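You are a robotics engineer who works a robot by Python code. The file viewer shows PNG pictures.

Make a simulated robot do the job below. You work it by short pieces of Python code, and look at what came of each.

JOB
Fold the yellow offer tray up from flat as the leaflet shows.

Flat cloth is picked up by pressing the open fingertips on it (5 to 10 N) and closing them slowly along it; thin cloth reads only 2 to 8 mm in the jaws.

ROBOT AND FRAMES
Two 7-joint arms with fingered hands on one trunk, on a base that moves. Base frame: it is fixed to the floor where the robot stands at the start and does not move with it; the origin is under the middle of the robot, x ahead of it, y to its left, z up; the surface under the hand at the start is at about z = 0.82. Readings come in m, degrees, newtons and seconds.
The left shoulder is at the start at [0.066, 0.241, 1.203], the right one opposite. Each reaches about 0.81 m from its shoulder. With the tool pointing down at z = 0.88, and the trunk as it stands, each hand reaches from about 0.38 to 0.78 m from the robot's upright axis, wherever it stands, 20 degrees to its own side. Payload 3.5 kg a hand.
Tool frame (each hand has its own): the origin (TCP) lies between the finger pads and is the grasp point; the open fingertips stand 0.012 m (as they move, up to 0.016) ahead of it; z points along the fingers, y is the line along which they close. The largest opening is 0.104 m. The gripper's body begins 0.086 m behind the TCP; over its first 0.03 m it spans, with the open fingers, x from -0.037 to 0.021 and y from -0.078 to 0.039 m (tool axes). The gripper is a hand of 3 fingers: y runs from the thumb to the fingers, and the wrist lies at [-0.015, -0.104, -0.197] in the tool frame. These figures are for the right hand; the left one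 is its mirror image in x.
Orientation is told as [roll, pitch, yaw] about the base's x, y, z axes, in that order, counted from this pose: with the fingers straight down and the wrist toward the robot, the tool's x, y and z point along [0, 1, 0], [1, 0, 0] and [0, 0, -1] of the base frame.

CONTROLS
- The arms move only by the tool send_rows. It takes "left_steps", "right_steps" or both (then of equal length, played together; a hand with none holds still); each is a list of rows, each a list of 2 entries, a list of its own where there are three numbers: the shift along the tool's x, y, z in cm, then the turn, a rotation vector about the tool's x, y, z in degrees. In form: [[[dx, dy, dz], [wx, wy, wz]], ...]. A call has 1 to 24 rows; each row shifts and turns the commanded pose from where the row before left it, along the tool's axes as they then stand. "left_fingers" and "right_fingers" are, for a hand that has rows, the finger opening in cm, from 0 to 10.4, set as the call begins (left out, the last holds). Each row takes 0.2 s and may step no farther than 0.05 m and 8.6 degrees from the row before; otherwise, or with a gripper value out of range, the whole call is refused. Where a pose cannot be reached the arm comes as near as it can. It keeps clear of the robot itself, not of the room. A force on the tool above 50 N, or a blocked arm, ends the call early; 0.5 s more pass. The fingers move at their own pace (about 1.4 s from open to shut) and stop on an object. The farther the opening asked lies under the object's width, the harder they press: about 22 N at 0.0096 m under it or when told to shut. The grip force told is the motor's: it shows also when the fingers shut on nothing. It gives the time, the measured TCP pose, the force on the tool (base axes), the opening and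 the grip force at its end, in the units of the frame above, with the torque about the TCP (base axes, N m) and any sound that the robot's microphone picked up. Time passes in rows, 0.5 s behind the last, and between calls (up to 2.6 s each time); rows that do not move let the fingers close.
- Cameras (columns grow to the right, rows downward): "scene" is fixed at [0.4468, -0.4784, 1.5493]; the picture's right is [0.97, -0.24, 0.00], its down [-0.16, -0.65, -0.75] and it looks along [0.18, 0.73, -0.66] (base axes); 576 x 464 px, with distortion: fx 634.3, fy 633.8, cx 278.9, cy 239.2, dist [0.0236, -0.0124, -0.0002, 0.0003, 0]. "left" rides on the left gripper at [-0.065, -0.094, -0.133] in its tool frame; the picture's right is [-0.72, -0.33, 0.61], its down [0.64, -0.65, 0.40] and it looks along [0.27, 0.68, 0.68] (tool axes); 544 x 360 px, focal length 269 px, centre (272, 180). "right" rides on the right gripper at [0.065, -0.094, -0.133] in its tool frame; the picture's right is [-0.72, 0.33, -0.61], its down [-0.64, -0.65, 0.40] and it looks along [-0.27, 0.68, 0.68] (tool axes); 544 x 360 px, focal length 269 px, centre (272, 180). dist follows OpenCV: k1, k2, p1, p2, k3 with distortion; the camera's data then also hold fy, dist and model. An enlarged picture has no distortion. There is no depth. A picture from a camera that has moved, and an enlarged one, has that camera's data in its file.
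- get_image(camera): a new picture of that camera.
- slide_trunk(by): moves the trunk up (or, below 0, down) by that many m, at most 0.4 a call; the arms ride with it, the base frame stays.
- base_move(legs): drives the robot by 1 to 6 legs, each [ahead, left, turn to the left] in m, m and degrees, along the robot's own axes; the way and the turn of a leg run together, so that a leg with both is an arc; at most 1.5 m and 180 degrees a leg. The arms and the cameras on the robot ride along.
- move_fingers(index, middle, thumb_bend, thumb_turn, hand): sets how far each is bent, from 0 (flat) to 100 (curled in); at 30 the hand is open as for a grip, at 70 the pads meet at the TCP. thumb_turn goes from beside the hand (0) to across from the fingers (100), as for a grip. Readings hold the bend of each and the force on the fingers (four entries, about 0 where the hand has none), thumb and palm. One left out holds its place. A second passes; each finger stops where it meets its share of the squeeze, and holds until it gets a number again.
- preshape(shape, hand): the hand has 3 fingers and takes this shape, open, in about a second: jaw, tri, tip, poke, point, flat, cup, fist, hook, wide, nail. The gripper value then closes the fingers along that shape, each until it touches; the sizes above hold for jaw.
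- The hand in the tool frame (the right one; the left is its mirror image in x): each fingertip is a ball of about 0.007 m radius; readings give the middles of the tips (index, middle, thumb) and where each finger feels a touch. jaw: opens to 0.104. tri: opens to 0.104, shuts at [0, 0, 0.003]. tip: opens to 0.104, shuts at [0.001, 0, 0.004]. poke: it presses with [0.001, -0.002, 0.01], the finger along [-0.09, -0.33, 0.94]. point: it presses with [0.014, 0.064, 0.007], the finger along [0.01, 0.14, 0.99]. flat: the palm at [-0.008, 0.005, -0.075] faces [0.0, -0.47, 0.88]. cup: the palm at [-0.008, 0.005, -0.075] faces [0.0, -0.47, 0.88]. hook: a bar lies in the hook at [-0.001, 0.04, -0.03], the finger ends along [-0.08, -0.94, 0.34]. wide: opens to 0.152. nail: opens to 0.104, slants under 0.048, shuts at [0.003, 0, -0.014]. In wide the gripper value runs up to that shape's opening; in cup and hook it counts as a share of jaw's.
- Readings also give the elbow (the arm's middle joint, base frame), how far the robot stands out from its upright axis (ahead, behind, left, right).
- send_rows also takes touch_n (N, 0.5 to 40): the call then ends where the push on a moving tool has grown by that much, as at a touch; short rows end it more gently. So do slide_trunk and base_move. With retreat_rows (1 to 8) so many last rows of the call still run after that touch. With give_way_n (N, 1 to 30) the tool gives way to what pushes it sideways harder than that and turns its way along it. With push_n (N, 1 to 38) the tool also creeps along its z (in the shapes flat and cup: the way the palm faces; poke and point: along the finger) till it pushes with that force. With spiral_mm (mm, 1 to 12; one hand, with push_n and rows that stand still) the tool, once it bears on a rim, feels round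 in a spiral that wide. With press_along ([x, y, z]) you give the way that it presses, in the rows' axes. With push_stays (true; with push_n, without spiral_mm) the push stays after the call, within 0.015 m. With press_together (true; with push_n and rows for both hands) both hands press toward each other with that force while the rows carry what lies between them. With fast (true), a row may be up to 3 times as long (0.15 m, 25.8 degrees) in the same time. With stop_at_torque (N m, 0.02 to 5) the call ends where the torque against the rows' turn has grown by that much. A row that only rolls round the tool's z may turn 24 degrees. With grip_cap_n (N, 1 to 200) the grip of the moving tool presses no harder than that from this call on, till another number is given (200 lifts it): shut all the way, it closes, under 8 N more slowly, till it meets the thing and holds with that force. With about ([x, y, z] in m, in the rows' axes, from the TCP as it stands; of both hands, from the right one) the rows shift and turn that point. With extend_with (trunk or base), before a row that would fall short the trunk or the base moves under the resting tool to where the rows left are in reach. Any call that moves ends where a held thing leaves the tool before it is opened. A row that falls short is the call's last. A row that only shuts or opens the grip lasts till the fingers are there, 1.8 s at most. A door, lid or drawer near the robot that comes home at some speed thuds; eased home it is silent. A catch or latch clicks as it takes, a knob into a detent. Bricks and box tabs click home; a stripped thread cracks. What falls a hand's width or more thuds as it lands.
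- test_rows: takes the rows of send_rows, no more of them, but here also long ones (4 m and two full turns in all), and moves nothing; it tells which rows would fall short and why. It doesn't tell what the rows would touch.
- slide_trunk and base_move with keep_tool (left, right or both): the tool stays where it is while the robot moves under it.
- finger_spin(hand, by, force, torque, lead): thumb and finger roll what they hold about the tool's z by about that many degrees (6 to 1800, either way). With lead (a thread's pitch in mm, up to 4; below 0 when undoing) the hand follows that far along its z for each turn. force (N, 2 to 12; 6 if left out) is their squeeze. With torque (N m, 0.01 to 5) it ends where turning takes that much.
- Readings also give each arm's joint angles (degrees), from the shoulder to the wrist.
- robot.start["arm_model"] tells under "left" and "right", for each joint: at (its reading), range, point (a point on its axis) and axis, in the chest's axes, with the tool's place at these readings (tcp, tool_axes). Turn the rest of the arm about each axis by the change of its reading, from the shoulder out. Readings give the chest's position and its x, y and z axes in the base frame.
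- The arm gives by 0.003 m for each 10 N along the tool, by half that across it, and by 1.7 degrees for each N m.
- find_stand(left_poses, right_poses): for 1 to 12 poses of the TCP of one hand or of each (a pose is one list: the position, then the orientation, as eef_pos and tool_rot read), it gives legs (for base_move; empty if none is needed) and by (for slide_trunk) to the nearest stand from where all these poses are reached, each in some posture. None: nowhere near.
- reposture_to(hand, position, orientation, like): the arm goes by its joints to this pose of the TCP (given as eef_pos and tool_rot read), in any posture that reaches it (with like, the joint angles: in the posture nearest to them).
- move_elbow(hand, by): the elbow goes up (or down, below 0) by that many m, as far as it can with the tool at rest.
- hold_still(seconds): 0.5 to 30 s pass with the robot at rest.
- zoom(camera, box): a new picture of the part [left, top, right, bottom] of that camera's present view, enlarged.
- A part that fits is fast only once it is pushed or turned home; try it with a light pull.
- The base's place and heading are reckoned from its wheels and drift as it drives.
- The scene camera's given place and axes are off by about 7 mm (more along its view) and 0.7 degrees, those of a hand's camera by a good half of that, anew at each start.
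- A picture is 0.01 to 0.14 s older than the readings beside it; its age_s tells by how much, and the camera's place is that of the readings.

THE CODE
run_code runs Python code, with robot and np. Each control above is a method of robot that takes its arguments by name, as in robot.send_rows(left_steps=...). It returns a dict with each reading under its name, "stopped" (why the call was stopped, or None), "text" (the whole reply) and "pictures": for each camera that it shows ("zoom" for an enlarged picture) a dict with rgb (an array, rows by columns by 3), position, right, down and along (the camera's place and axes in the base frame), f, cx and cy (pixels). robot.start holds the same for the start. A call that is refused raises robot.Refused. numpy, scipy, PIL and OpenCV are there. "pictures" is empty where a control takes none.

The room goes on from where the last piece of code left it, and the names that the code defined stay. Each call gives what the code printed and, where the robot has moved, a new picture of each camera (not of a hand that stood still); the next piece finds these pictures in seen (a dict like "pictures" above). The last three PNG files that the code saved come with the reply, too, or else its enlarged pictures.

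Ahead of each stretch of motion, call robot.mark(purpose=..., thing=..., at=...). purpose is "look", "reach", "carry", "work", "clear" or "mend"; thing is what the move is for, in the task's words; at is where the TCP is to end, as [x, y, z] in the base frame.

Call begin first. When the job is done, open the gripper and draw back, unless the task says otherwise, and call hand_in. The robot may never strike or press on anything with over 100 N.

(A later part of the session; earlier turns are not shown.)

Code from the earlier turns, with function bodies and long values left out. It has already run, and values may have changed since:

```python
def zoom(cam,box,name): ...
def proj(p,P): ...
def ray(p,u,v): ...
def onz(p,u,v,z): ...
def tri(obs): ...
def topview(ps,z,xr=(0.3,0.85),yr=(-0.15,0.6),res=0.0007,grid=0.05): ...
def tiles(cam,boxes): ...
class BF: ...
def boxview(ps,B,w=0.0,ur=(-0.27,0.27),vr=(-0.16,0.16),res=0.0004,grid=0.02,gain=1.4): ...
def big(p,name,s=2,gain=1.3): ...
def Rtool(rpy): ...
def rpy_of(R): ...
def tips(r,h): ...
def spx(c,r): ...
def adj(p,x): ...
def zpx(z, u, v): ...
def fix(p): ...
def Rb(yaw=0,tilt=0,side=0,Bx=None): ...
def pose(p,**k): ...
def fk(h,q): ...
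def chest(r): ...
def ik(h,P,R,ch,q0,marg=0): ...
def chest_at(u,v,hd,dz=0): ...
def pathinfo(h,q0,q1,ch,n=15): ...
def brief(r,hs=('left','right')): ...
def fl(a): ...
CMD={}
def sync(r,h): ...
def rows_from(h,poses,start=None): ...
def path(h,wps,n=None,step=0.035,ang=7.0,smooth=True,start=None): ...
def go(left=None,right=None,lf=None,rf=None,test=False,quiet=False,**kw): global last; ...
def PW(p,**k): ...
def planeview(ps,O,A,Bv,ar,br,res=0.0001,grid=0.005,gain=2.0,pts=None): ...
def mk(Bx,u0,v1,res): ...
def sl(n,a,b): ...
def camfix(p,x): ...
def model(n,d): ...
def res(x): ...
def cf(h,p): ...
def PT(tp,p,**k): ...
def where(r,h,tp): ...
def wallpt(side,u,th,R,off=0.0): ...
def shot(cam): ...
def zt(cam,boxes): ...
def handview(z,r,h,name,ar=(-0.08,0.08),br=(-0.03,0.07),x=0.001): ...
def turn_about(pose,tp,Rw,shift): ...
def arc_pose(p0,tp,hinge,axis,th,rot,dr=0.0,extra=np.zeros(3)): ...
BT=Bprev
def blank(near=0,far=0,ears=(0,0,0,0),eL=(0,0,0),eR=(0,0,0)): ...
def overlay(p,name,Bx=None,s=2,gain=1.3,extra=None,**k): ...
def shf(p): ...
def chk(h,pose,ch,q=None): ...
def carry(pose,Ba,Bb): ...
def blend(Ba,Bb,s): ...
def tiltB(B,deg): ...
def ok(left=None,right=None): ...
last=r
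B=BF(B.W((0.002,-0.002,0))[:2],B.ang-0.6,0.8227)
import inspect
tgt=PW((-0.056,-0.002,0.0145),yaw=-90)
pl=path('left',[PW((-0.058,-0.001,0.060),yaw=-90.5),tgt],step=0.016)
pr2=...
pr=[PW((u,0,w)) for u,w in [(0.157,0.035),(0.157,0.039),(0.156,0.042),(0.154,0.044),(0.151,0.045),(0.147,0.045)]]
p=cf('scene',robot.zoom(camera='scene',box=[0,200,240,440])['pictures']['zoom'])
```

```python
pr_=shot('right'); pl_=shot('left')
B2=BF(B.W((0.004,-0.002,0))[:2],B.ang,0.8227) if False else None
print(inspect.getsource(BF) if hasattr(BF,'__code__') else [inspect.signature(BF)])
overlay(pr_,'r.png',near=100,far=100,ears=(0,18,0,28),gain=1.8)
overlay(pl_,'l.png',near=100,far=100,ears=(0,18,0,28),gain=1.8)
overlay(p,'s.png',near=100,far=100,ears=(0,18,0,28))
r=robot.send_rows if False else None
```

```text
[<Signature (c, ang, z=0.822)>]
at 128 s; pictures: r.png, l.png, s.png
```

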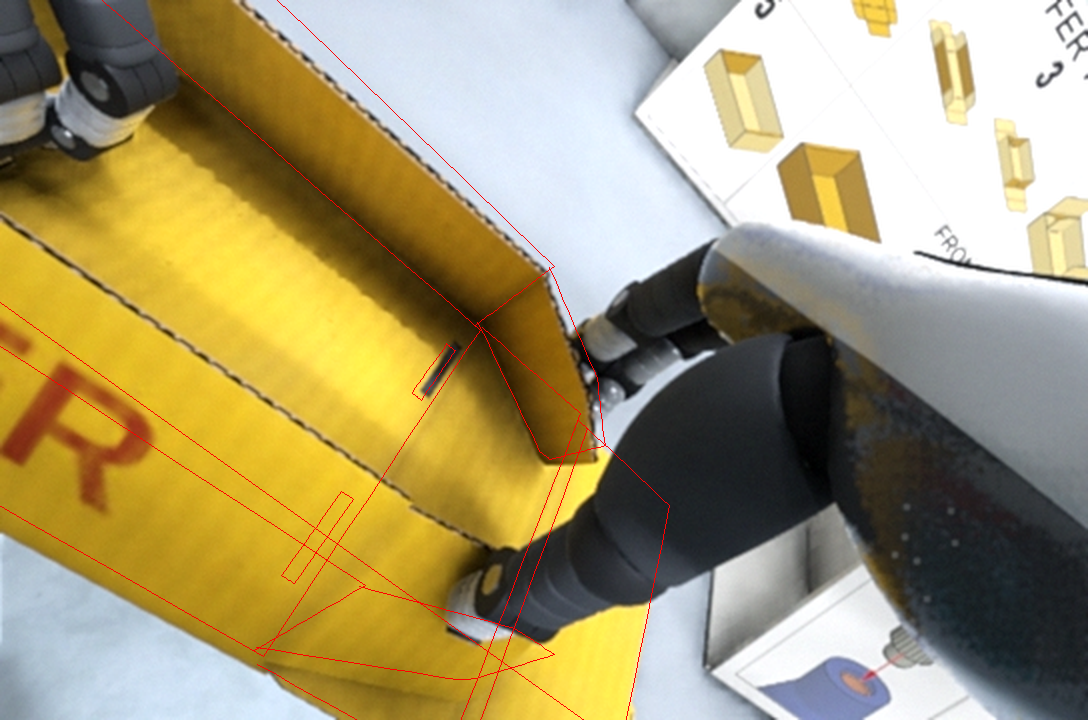

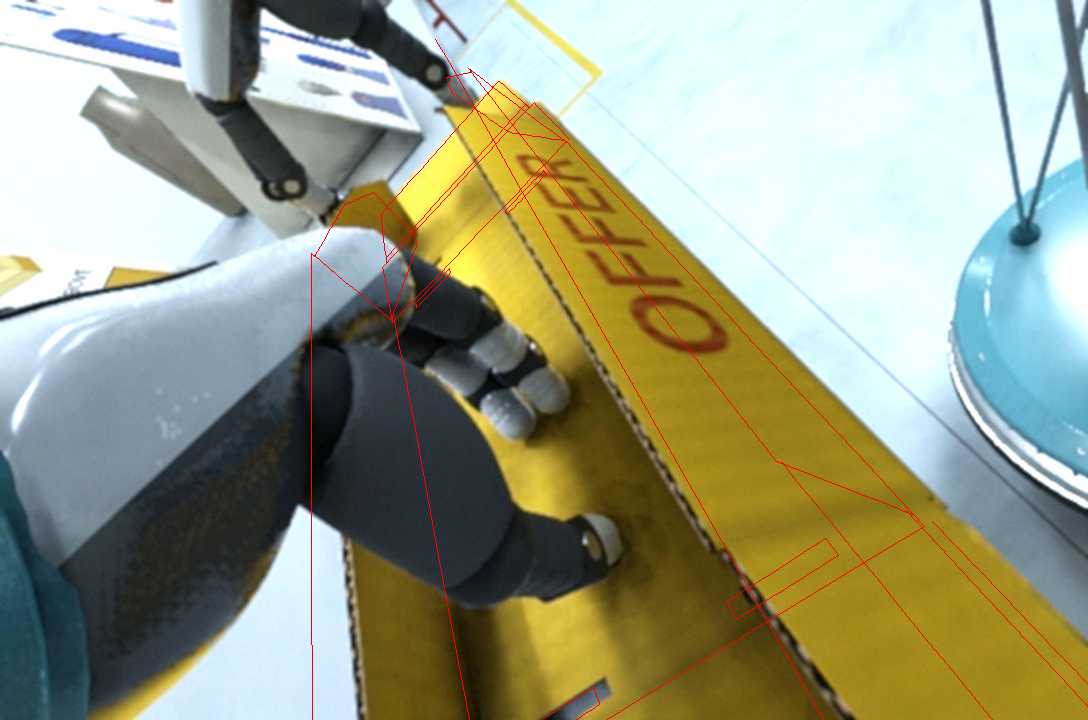

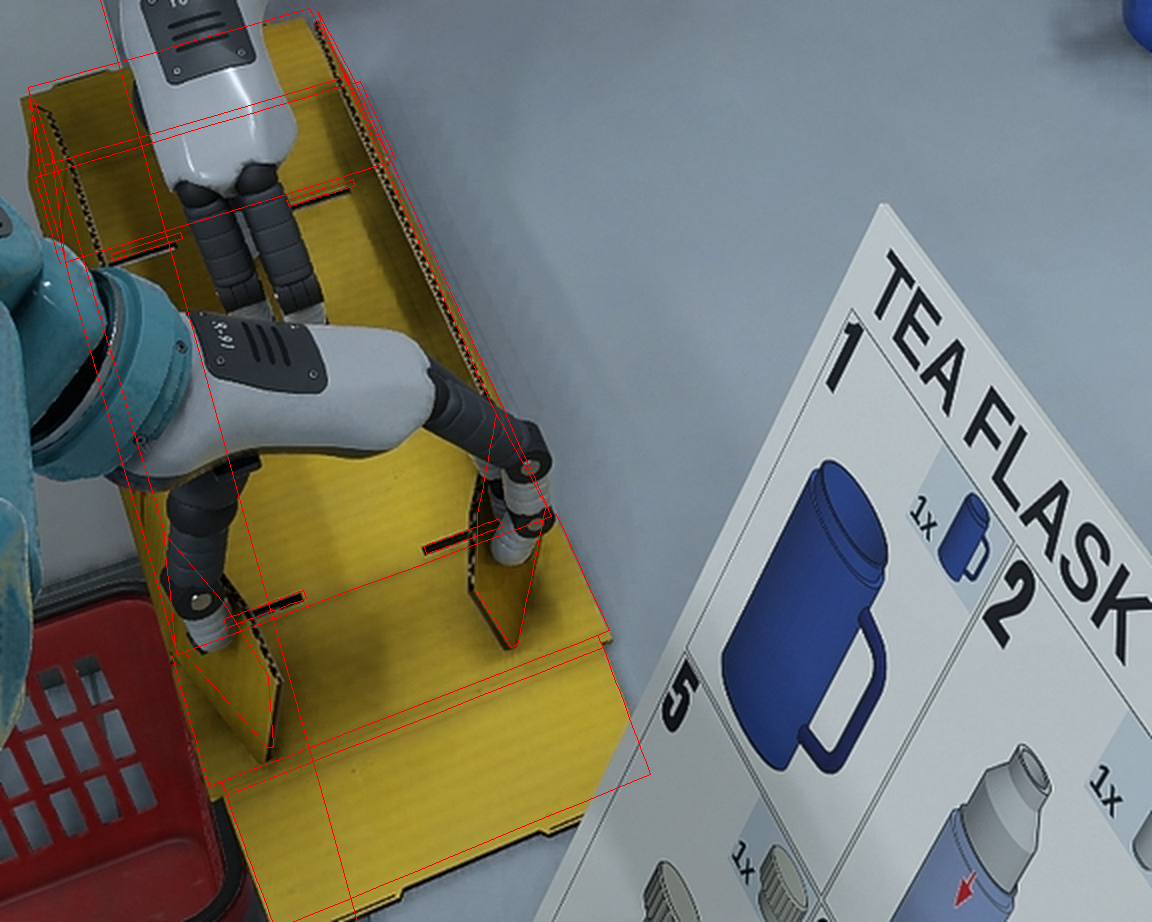

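```python
pr=[PW((u,0,w)) for u,w in [(0.153,0.042),(0.159,0.037),(0.163,0.032),(0.164,0.028),(0.164,0.027),(0.163,0.027),(0.161,0.027),(0.159,0.028)]]
r=go(right=pr,rf=7.0)
p=cf('scene',robot.zoom(camera='scene',box=[0,200,240,440])['pictures']['zoom'])
overlay(p,'s.png',near=85,far=85,ears=(0,45,0,45))
```

```text
t 130.3 stopped: None
left tcp [-54.1  -1.6  14.1] rot [0.6, -1.0, -75.7] F(box) [-4.  -0.  23.6] w 0.0476 g 0.0 jaw ff [15.2, 3.9, 0.1, 0.0, 5.2, 0.1]
   tips [[-24.2, -7.7, 11.2], [-22.8, 8.9, 11.5], [-86.3, -2.1, 10.8]] q [30.0, 30.0, -28.0, 104.0, 67.0, -82.0, -48.0] elb [-0.32 -0.21  0.15]
right tcp [161.7  -1.2  31.4] rot [-0.1, 0.7, 14.2] F(box) [ 5.9 -5.3 12.2] w 0.0775 g 11.0 wide ff [4.3, 0.7, 0.0, 0.0, 13.8, 0.1]
   tips [[156.5, 46.4, 26.5], [173.0, 37.1, 27.8], [162.7, -53.8, 29.7]] q [87.0, 29.0, -110.0, 117.0, 32.0, -74.0, 98.0] elb [ 0.44 -0.15  0.32]
   | left_touch: [[-0.0102, 0.0321, 0.012], [0.0066, 0.0297, 0.0118], [-0.0042, -0.0365, 0.0118]]
   | right_touch: [[0.0068, 0.0432, 0.0046], [-0.0091, 0.0329, 0.0036], [-0.0002, -0.0482, 0.0033]]
   | right joints allow a turn about the tool's z of: [100.0, -60.0]
   | stops so far: 1
at 131 s; pictures: scene, right, left, s.png
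```

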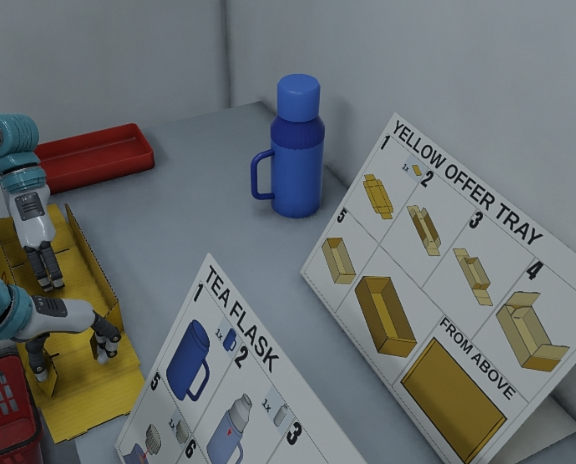

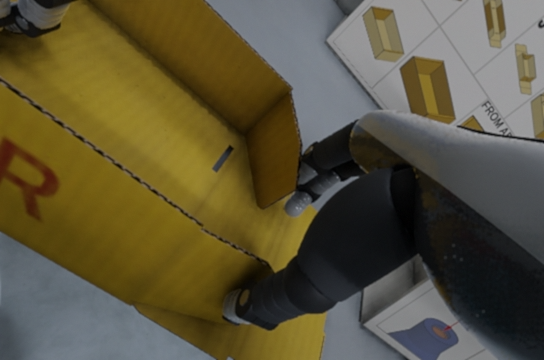

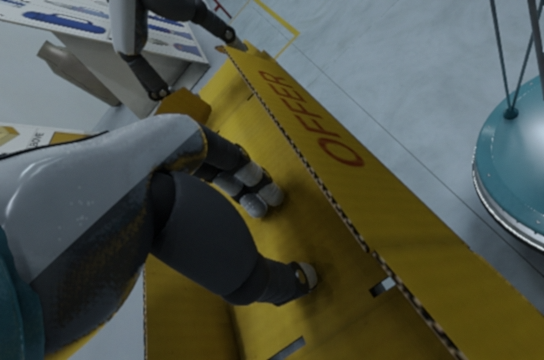

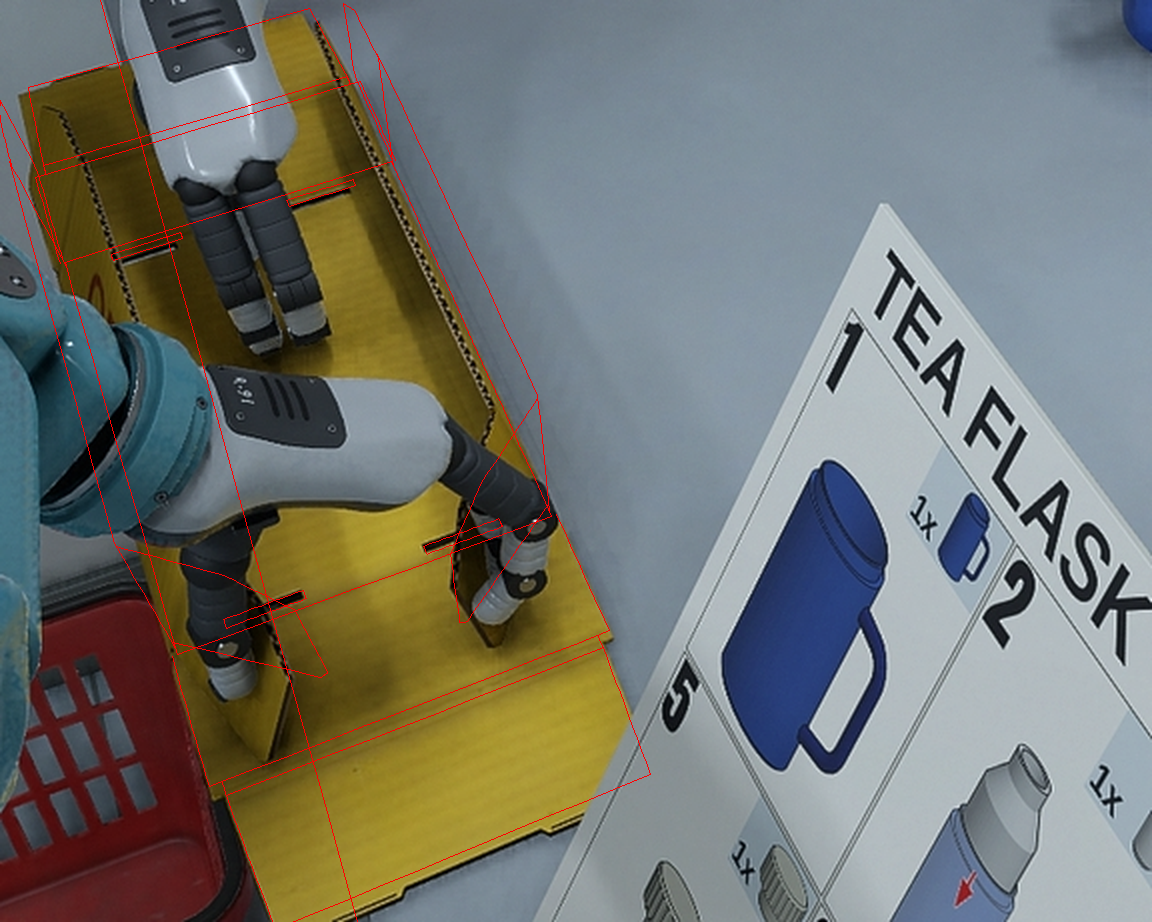

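```python
pr=[PW((u,0,w)) for u,w in [(0.160,0.033),(0.160,0.038),(0.159,0.042),(0.157,0.045),(0.154,0.046)]]
r=go(right=pr,rf=7.0)
p=cf('scene',robot.zoom(camera='scene',box=[0,200,240,440])['pictures']['zoom'])
overlay(p,'s.png',near=85,far=85,ears=(0,45,0,45))
```

```text
t 133.4 stopped: None
left tcp [-53.7  -1.5  11.1] rot [0.5, 0.1, -75.5] F(box) [-1.7  0.6 25.8] w 0.0487 g 4.3 jaw ff [7.1, 0.6, 0.1, 0.0, 18.0, 0.0]
   tips [[-19.0, -8.1, 7.8], [-24.1, 10.0, 8.0], [-85.6, -0.1, 8.2]] q [30.0, 30.0, -29.0, 104.0, 66.0, -83.0, -48.0] elb [-0.32 -0.21  0.14]
right tcp [154.4  -0.7  45.2] rot [-0.1, 0.3, 14.1] F(box) [ 1.  -0.2 -0.8] w 0.0491 g 1.1 wide ff [0.6, 0.0, 0.0, 0.0, 1.1, 0.0]
   tips [[147.8, 33.2, 41.1], [164.9, 25.4, 41.0], [154.3, -34.4, 42.2]] q [89.0, 28.0, -110.0, 118.0, 34.0, -75.0, 98.0] elb [ 0.43 -0.14  0.33]
   | left_touch: [[-0.0092, 0.0363, 0.0112], [0.0068, 0.027, 0.0112], [-0.0029, -0.0349, 0.0112]]
   | right_touch: [[0.0143, 0.0371, -0.0129], -, [0.0049, -0.0294, 0.003]]
   | right joints allow a turn about the tool's z of: [100.0, -60.0]
   | stops so far: 1
at 133 s; pictures: scene, right, s.png
```

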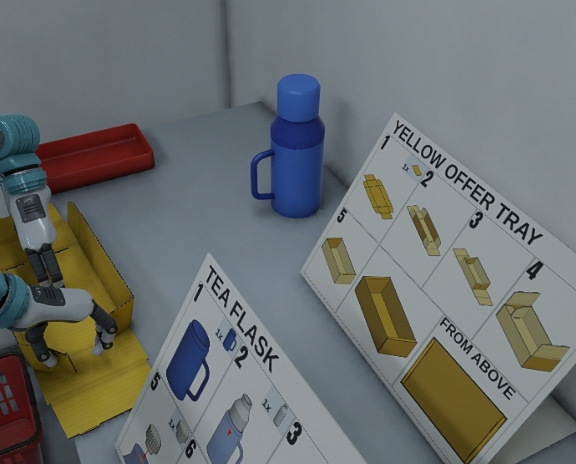

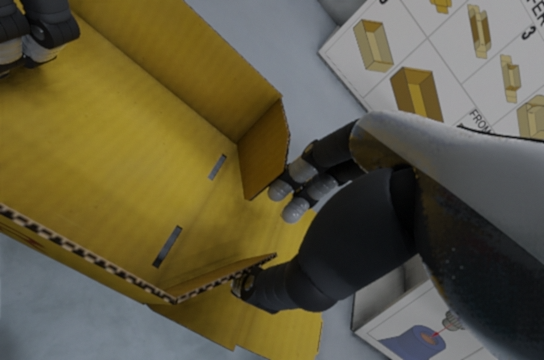

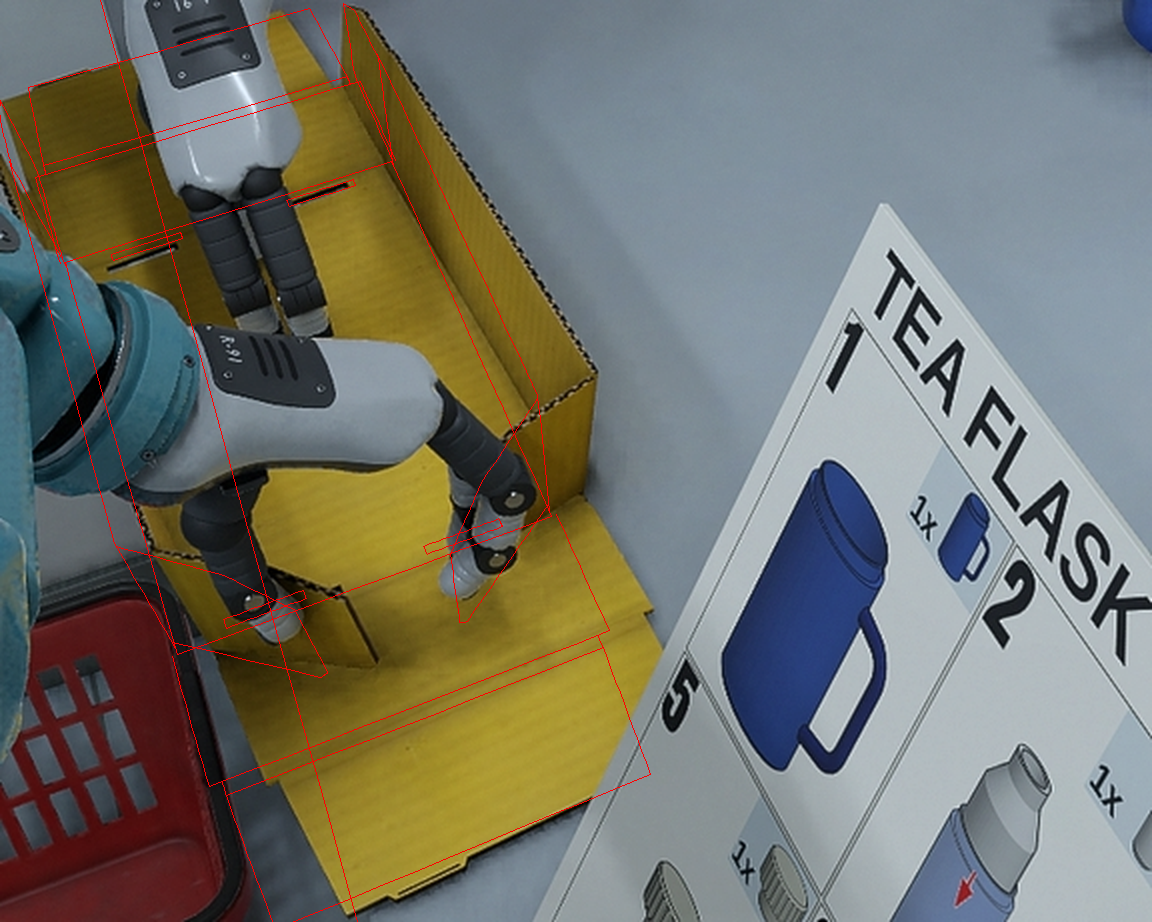

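```python
from scipy.optimize import least_squares
def fitB(obs,B0=None,s=2):
    B0=B0 or B
    def f(x):
        Bx=BF(B0.c[:2]+x[:2],B0.ang+x[2],0.8227); res=[]
        for pic,pts in obs:
            for m,uv in pts:
                P=onz(pic,(np.array(uv)/s-0.5),0.8227+m[2]) if False else None
                q,_=proj(pic,Bx.W(np.array(m))[None]); res+=list((q[0]+0.5)*s-np.array(uv))
        return np.array(res)
    so=least_squares(f,[0,0,0],x_scale=[.001,.001,.3]); Bx=BF(B0.c[:2]+so.x[:2],B0.ang+so.x[2],0.8227)
    print('centre in old B',np.round(B0.B(Bx.c)*1000,1),'dang %.2f'%so.x[2],'res',np.round(so.fun,1)); return Bx
Bs=fitB([(p,[((-.1117,-.0525,0),(108,268)),((-.1117,-.023,0),(178,246)),((-.1117,.023,0),(292,205)),((-.1117,.0525,0),(348,186)),((.1815,.073,0),(654,610)),((.1815,-.073,0),(269,781)),((.2486,-.0655,0),(347,911))])])
pr_=shot('right'); pl_=shot('left')
overlay(pr_,'r.png',Bx=Bs,near=85,far=85,ears=(0,50,0,55),gain=1.8)
overlay(pl_,'l.png',Bx=Bs,near=85,far=85,ears=(0,50,0,55),gain=1.8)
overlay(p,'s.png',Bx=Bs,near=85,far=85,ears=(0,50,0,55))
```

```text
centre in old B [2.6 5.9 0. ] dang 3.91 res [ 3.2 -0.4  2.2 -2.9 -7.3  1.   1.9 -3.1 -0.5 -2.6 -1.9  0.2  2.2  5.1]
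at 133 s; pictures: r.png, l.png, s.png
```

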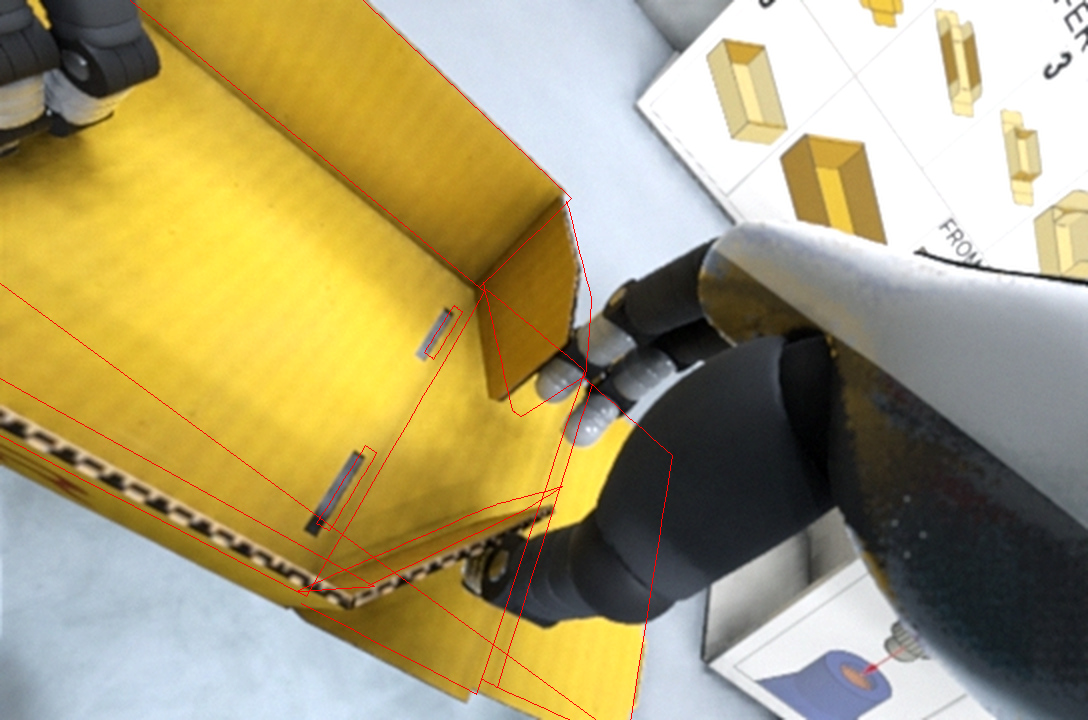

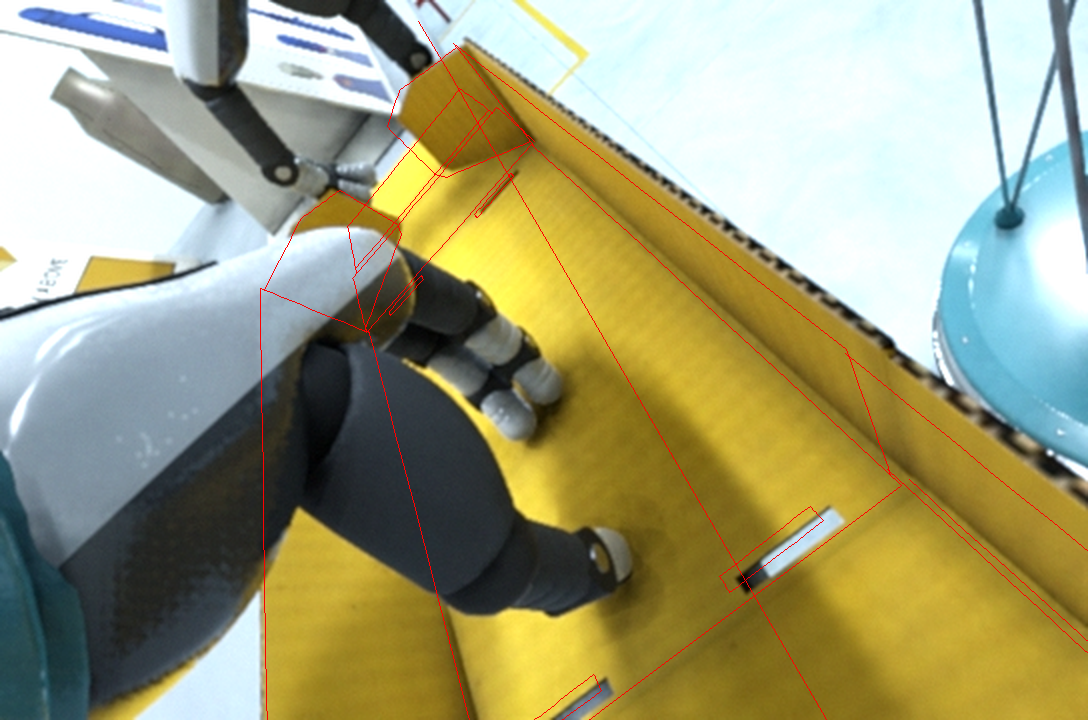

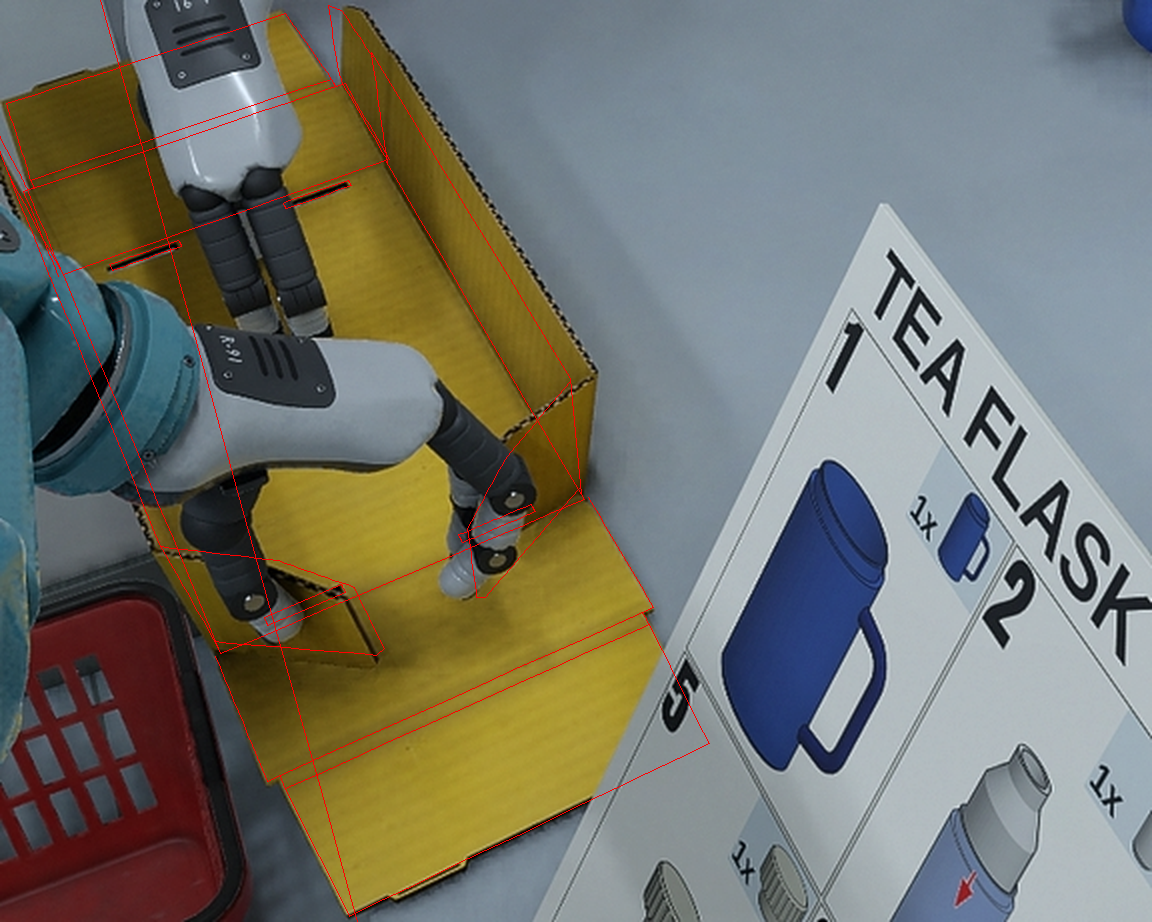

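```python
oR=(pr_,[((.1117,-.0525,0),(312,531)),((.1117,-.023,0),(358,454)),((.1117,.023,0),(420,357)),((.1117,.0525,0),(448,312)),((.1815,-.073,0),(469,699))])
oL=(pl_,[((-.1117,-.0525,0),(839,515)),((-.1117,-.023,0),(742,585)),((-.1117,.023,0),(607,688)),((.1117,-.0525,0),(515,174)),((.1117,-.023,0),(481,212))])
Ba=fitB([oR]); Bb=fitB([oL]); Bc=fitB([oR,oL])
Bold=B; B=Bc
print(B.ang-BT.ang, np.round(BT.B(B.c)*1000))
for q in [(.2486,-.0655,0),(.1815,-.073,0),(-.2486,-.0655,0),(-.1815,-.073,0),(0,0,0)]: print(q,'overhang',round(-0.2355-BT.B(B.W(q))[1],4))
brief(last)
def fitang(obs,fun,x0,s=2):
    def f(x):
        res=[]
        for pic,Bx,pts in obs:
            for key,uv in pts:
                q,_=proj(pic,Bx.W(fun(x,key))[None]); res+=list((q[0]+0.5)*s-np.array(uv))
        return np.array(res)
    so=least_squares(f,x0); print(np.round(so.x,1),'res',np.round(so.fun)); return so.x
def earpt(sv,su,th,e,x,y,off=0.0):
    t=np.radians(th); e=np.radians(e); d=np.array([0,sv*np.cos(t),np.sin(t)]); n=np.array([0,-sv*np.sin(t),np.cos(t)]); U=np.array([1.,0,0])
    a=su*U*np.cos(e)+n*np.sin(e); m=su*U*np.sin(e)-n*np.cos(e)
    return np.array([su*.1145,sv*.071,0])+a*x+d*y+m*off
fitang([(pr_,B,[((0,.061),(348,602)),((.0675,.0455),(553,510))]),(p,Bs,[((0,.061),(152,551)),((.0675,.0455),(342,590))])],lambda x,k:earpt(-1,1,x[0],x[1],*k,off=.0012),[85,50])
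fitang([(pr_,B,[((0,.061),(563,198)),((.0675,.005),(494,402))]),(p,Bs,[((0,.061),(594,375)),((.043,.058),(506,438))])],lambda x,k:earpt(1,1,x[0],x[1],*k,off=.0012),[85,50])
```

```text
centre in old B [0.1 1.5 0. ] dang 4.49 res [-1.3  2.   2.3 -1.4 -0.5 -0.3  1.3 -3.5 -0.1  1.3]
centre in old B [-0.2  2.7  0. ] dang 4.01 res [-2.7 -0.6 -0.6  2.   3.8 -1.1  2.8 -1.2 -0.1  2.6]
centre in old B [-0.   2.6  0. ] dang 4.03 res [-2.2  0.4  2.1 -2.4  0.1 -0.5  2.2 -3.4 -2.   1.5 -2.9 -1.4 -0.8  1.3
  3.8 -1.8  2.7 -1.4 -0.2  2.4]
5.825681234520976 [  -6. -200.    0.]
(0.2486, -0.0655, 0) overhang 0.0047
(0.1815, -0.073, 0) overhang 0.019
(-0.2486, -0.0655, 0) overhang 0.0552
(-0.1815, -0.073, 0) overhang 0.0558
(0, 0, 0) overhang -0.0352
t 133.4 stopped: None
left tcp [-53.8  -0.3  11.1] rot [0.5, 0.1, -75.5] F(box) [-1.6  0.8 25.8] w 0.0487 g 4.3 jaw ff [7.1, 0.6, 0.1, 0.0, 18.0, 0.0]
   tips [[-19.7, -9.3, 7.8], [-23.5, 9.1, 8.0], [-85.6, 3.2, 8.2]] q [30.0, 30.0, -29.0, 104.0, 66.0, -83.0, -48.0] elb [-0.33 -0.19  0.14]
right tcp [153.8 -14.2  45.2] rot [-0.1, 0.3, 14.1] F(box) [ 1.  -0.2 -0.8] w 0.0491 g 1.1 wide ff [0.6, 0.0, 0.0, 0.0, 1.1, 0.0]
   tips [[149.6, 20.1, 41.1], [166.1, 11.2, 41.0], [151.4, -47.8, 42.2]] q [89.0, 28.0, -110.0, 118.0, 34.0, -75.0, 98.0] elb [ 0.42 -0.18  0.33]
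   | left_touch: [[-0.0092, 0.0363, 0.0112], [0.0068, 0.027, 0.0112], [-0.0029, -0.0349, 0.0112]]
   | right_touch: [[0.0143, 0.0371, -0.0129], -, [0.0049, -0.0294, 0.003]]
   | right joints allow a turn about the tool's z of: [100.0, -60.0]
   | stops so far: 1
[83.7 47.7] res [-1.  5.  6. -5.  4.  0.  4.  6.]
[77.5 67.6] res [ 2. -5. -0.  4. -1.  2.  0. -3.]
at 133 s; pictures: none, as the robot has not moved
```

```python
pr=path('right',[PW((0.142,-0.006,0.043),yaw=-2),PW((0.122,-0.001,0.042)),PW((0.091,-0.001,0.042))],n=8)
if ok(right=pr):
    r=go(right=pr,rf=7.0)
    p=cf('scene',robot.zoom(camera='scene',box=[0,200,240,440])['pictures']['zoom'])
    overlay(p,'s.png',Bx=Bs,near=70,far=70,ears=(0,135,0,135))
    overlay(shot('right'),'r.png',near=70,far=70,ears=(0,135,0,135),gain=1.8)
    overlay(shot('left'),'l.png',near=70,far=70,ears=(0,135,0,135),gain=1.8)
```

```text
t 136.0 stopped: None
left tcp [-53.5  -0.3  11.1] rot [0.5, 0.1, -75.5] F(box) [-1.4  1.1 25.7] w 0.0494 g 3.0 jaw ff [7.1, 0.4, 0.0, 0.0, 18.5, 0.0]
   tips [[-19.3, -9.3, 7.8], [-23.2, 9.1, 8.0], [-86.7, 3.7, 7.5]] q [30.0, 30.0, -29.0, 104.0, 66.0, -83.0, -48.0] elb [-0.33 -0.19  0.14]
right tcp [90.8 -0.7 39.9] rot [0.0, -0.1, 18.4] F(box) [ 1.2  0.2 -0.2] w 0.0693 g 0.5 wide ff [0.7, 0.0, 0.0, 0.1, 0.7, 0.0]
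   tips [[84.8, 39.9, 36.2], [101.7, 41.0, 37.4], [92.3, -42.7, 36.8]] q [88.0, 17.0, -108.0, 110.0, 35.0, -75.0, 97.0] elb [ 0.37 -0.15  0.32]
   | left_touch: [[-0.0097, 0.0366, 0.0107], [0.007, 0.0276, 0.0107], [-0.0025, -0.0363, 0.0109]]
   | right_touch: [[0.0094, 0.0474, 0.0039], -, [0.0026, -0.0509, 0.004]]
   | right joints allow a turn about the tool's z of: [110.0, -60.0]
   | stops so far: 1
at 136 s; pictures: scene, right, s.png, r.png, l.png
```

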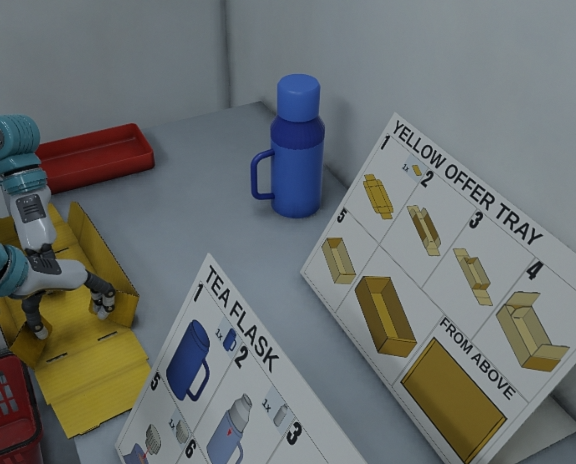

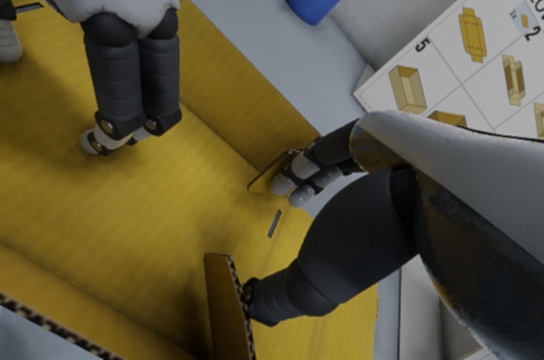

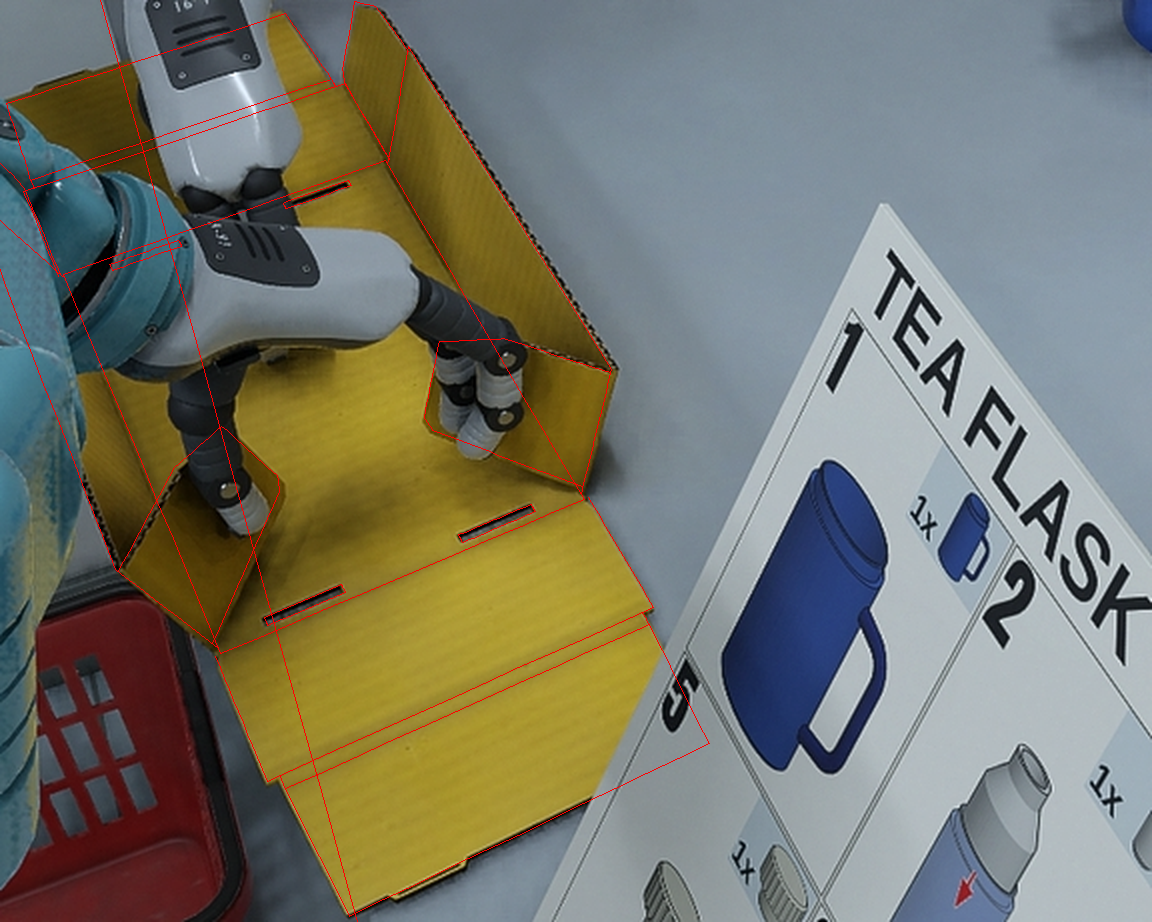

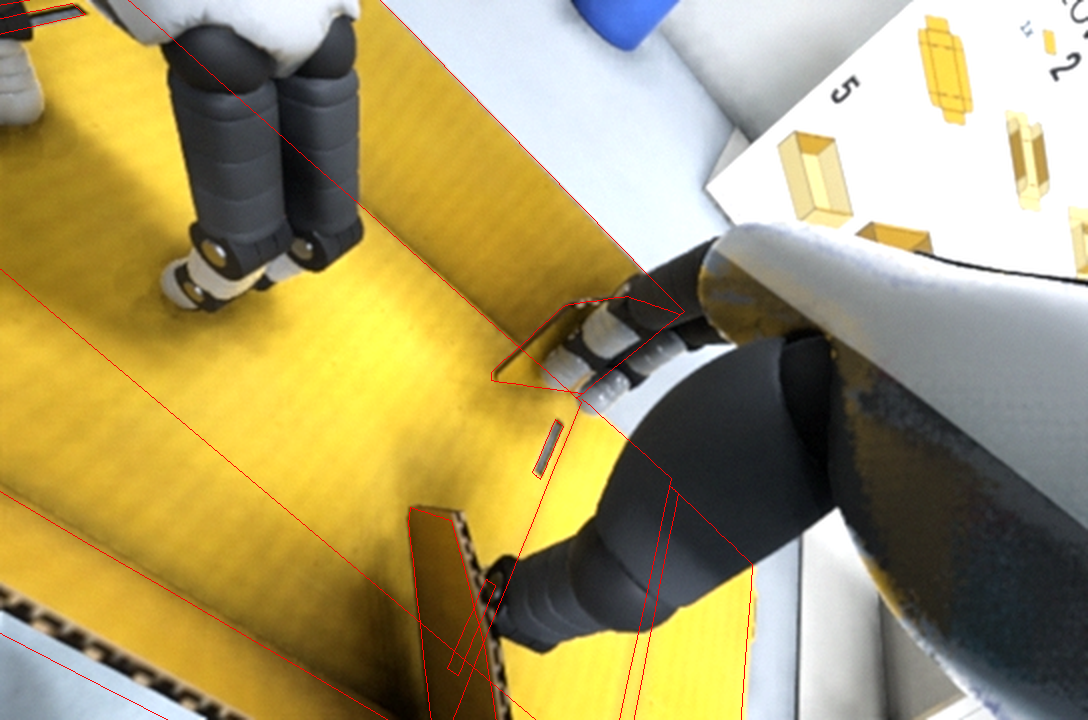

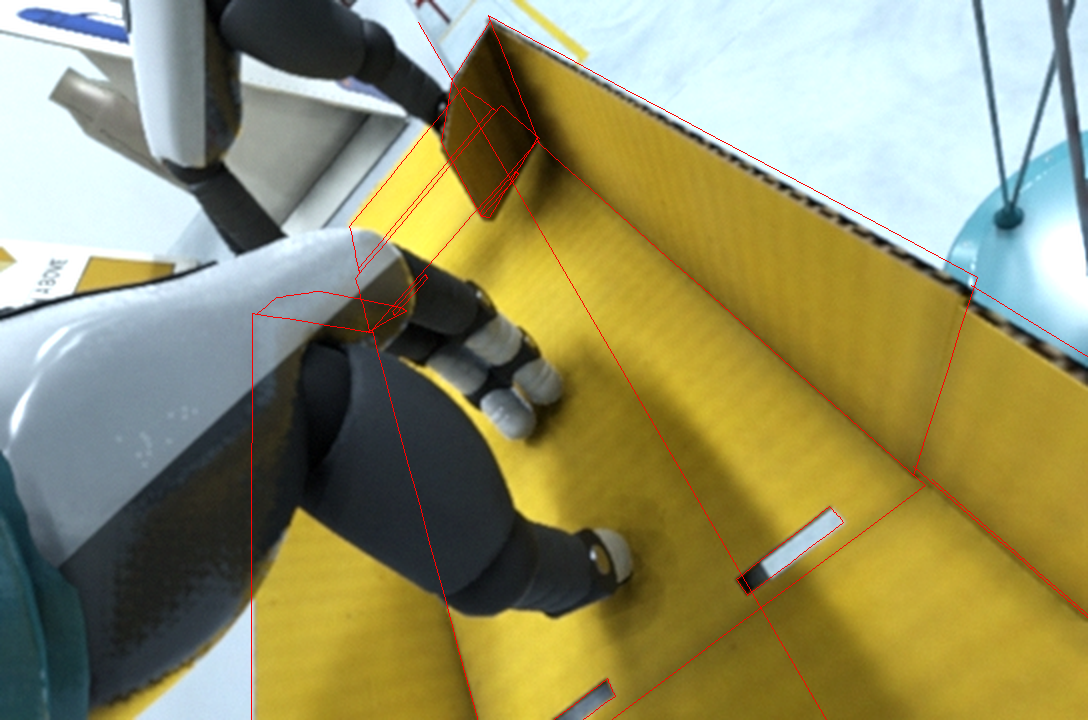

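```python
pr=path('right',[PW((0.066,-0.001,0.041)),PW((0.054,-0.001,0.044)),PW((0.046,-0.001,0.060))],n=6)
if ok(right=pr):
    r=go(right=pr)
    p=cf('scene',robot.zoom(camera='scene',box=[0,200,240,440])['pictures']['zoom'])
    overlay(p,'s.png',Bx=Bs,near=70,far=70,ears=(0,85,0,85))
    overlay(shot('left'),'l.png',near=70,far=70,ears=(0,85,0,85),gain=1.8)
```

```text
t 137.7 stopped: stopped in row 6 (right hand): the held thing left the tool; the commanded pose is now the measured one
left tcp [-53.5  -0.3  11.1] rot [0.4, 0.1, -75.5] F(box) [-1.8  0.2 26.2] w 0.0497 g 3.0 jaw ff [6.5, 0.4, 0.0, 0.0, 19.0, 0.0]
   tips [[-19.3, -9.3, 7.8], [-23.2, 9.1, 8.0], [-86.7, 3.7, 7.5]] q [30.0, 30.0, -29.0, 104.0, 66.0, -83.0, -48.0] elb [-0.33 -0.19  0.15]
right tcp [48.   0.1 52.9] rot [0.0, -0.1, 18.4] F(box) [ 0.1 -0.  -0.2] w 0.0708 g 0.1 wide ff [0.1, 0.1, 0.0, 0.0, 0.1, 0.0]
   tips [[41.9, 41.5, 49.9], [59.1, 42.4, 49.0], [47.5, -43.4, 49.4]] q [88.0, 10.0, -106.0, 106.0, 38.0, -78.0, 98.0] elb [ 0.33 -0.14  0.32]
   | left_touch: [[-0.0091, 0.0357, 0.0105], [0.0073, 0.0287, 0.0104], [-0.0034, -0.0359, 0.0116]]
   | right joints allow a turn about the tool's z of: [110.0, -60.0]
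   | stops so far: 1
   | stopped in row 6 (right hand): the held thing left the tool; the commanded pose is now the measured one
at 138 s; pictures: scene, right, s.png, l.png
```

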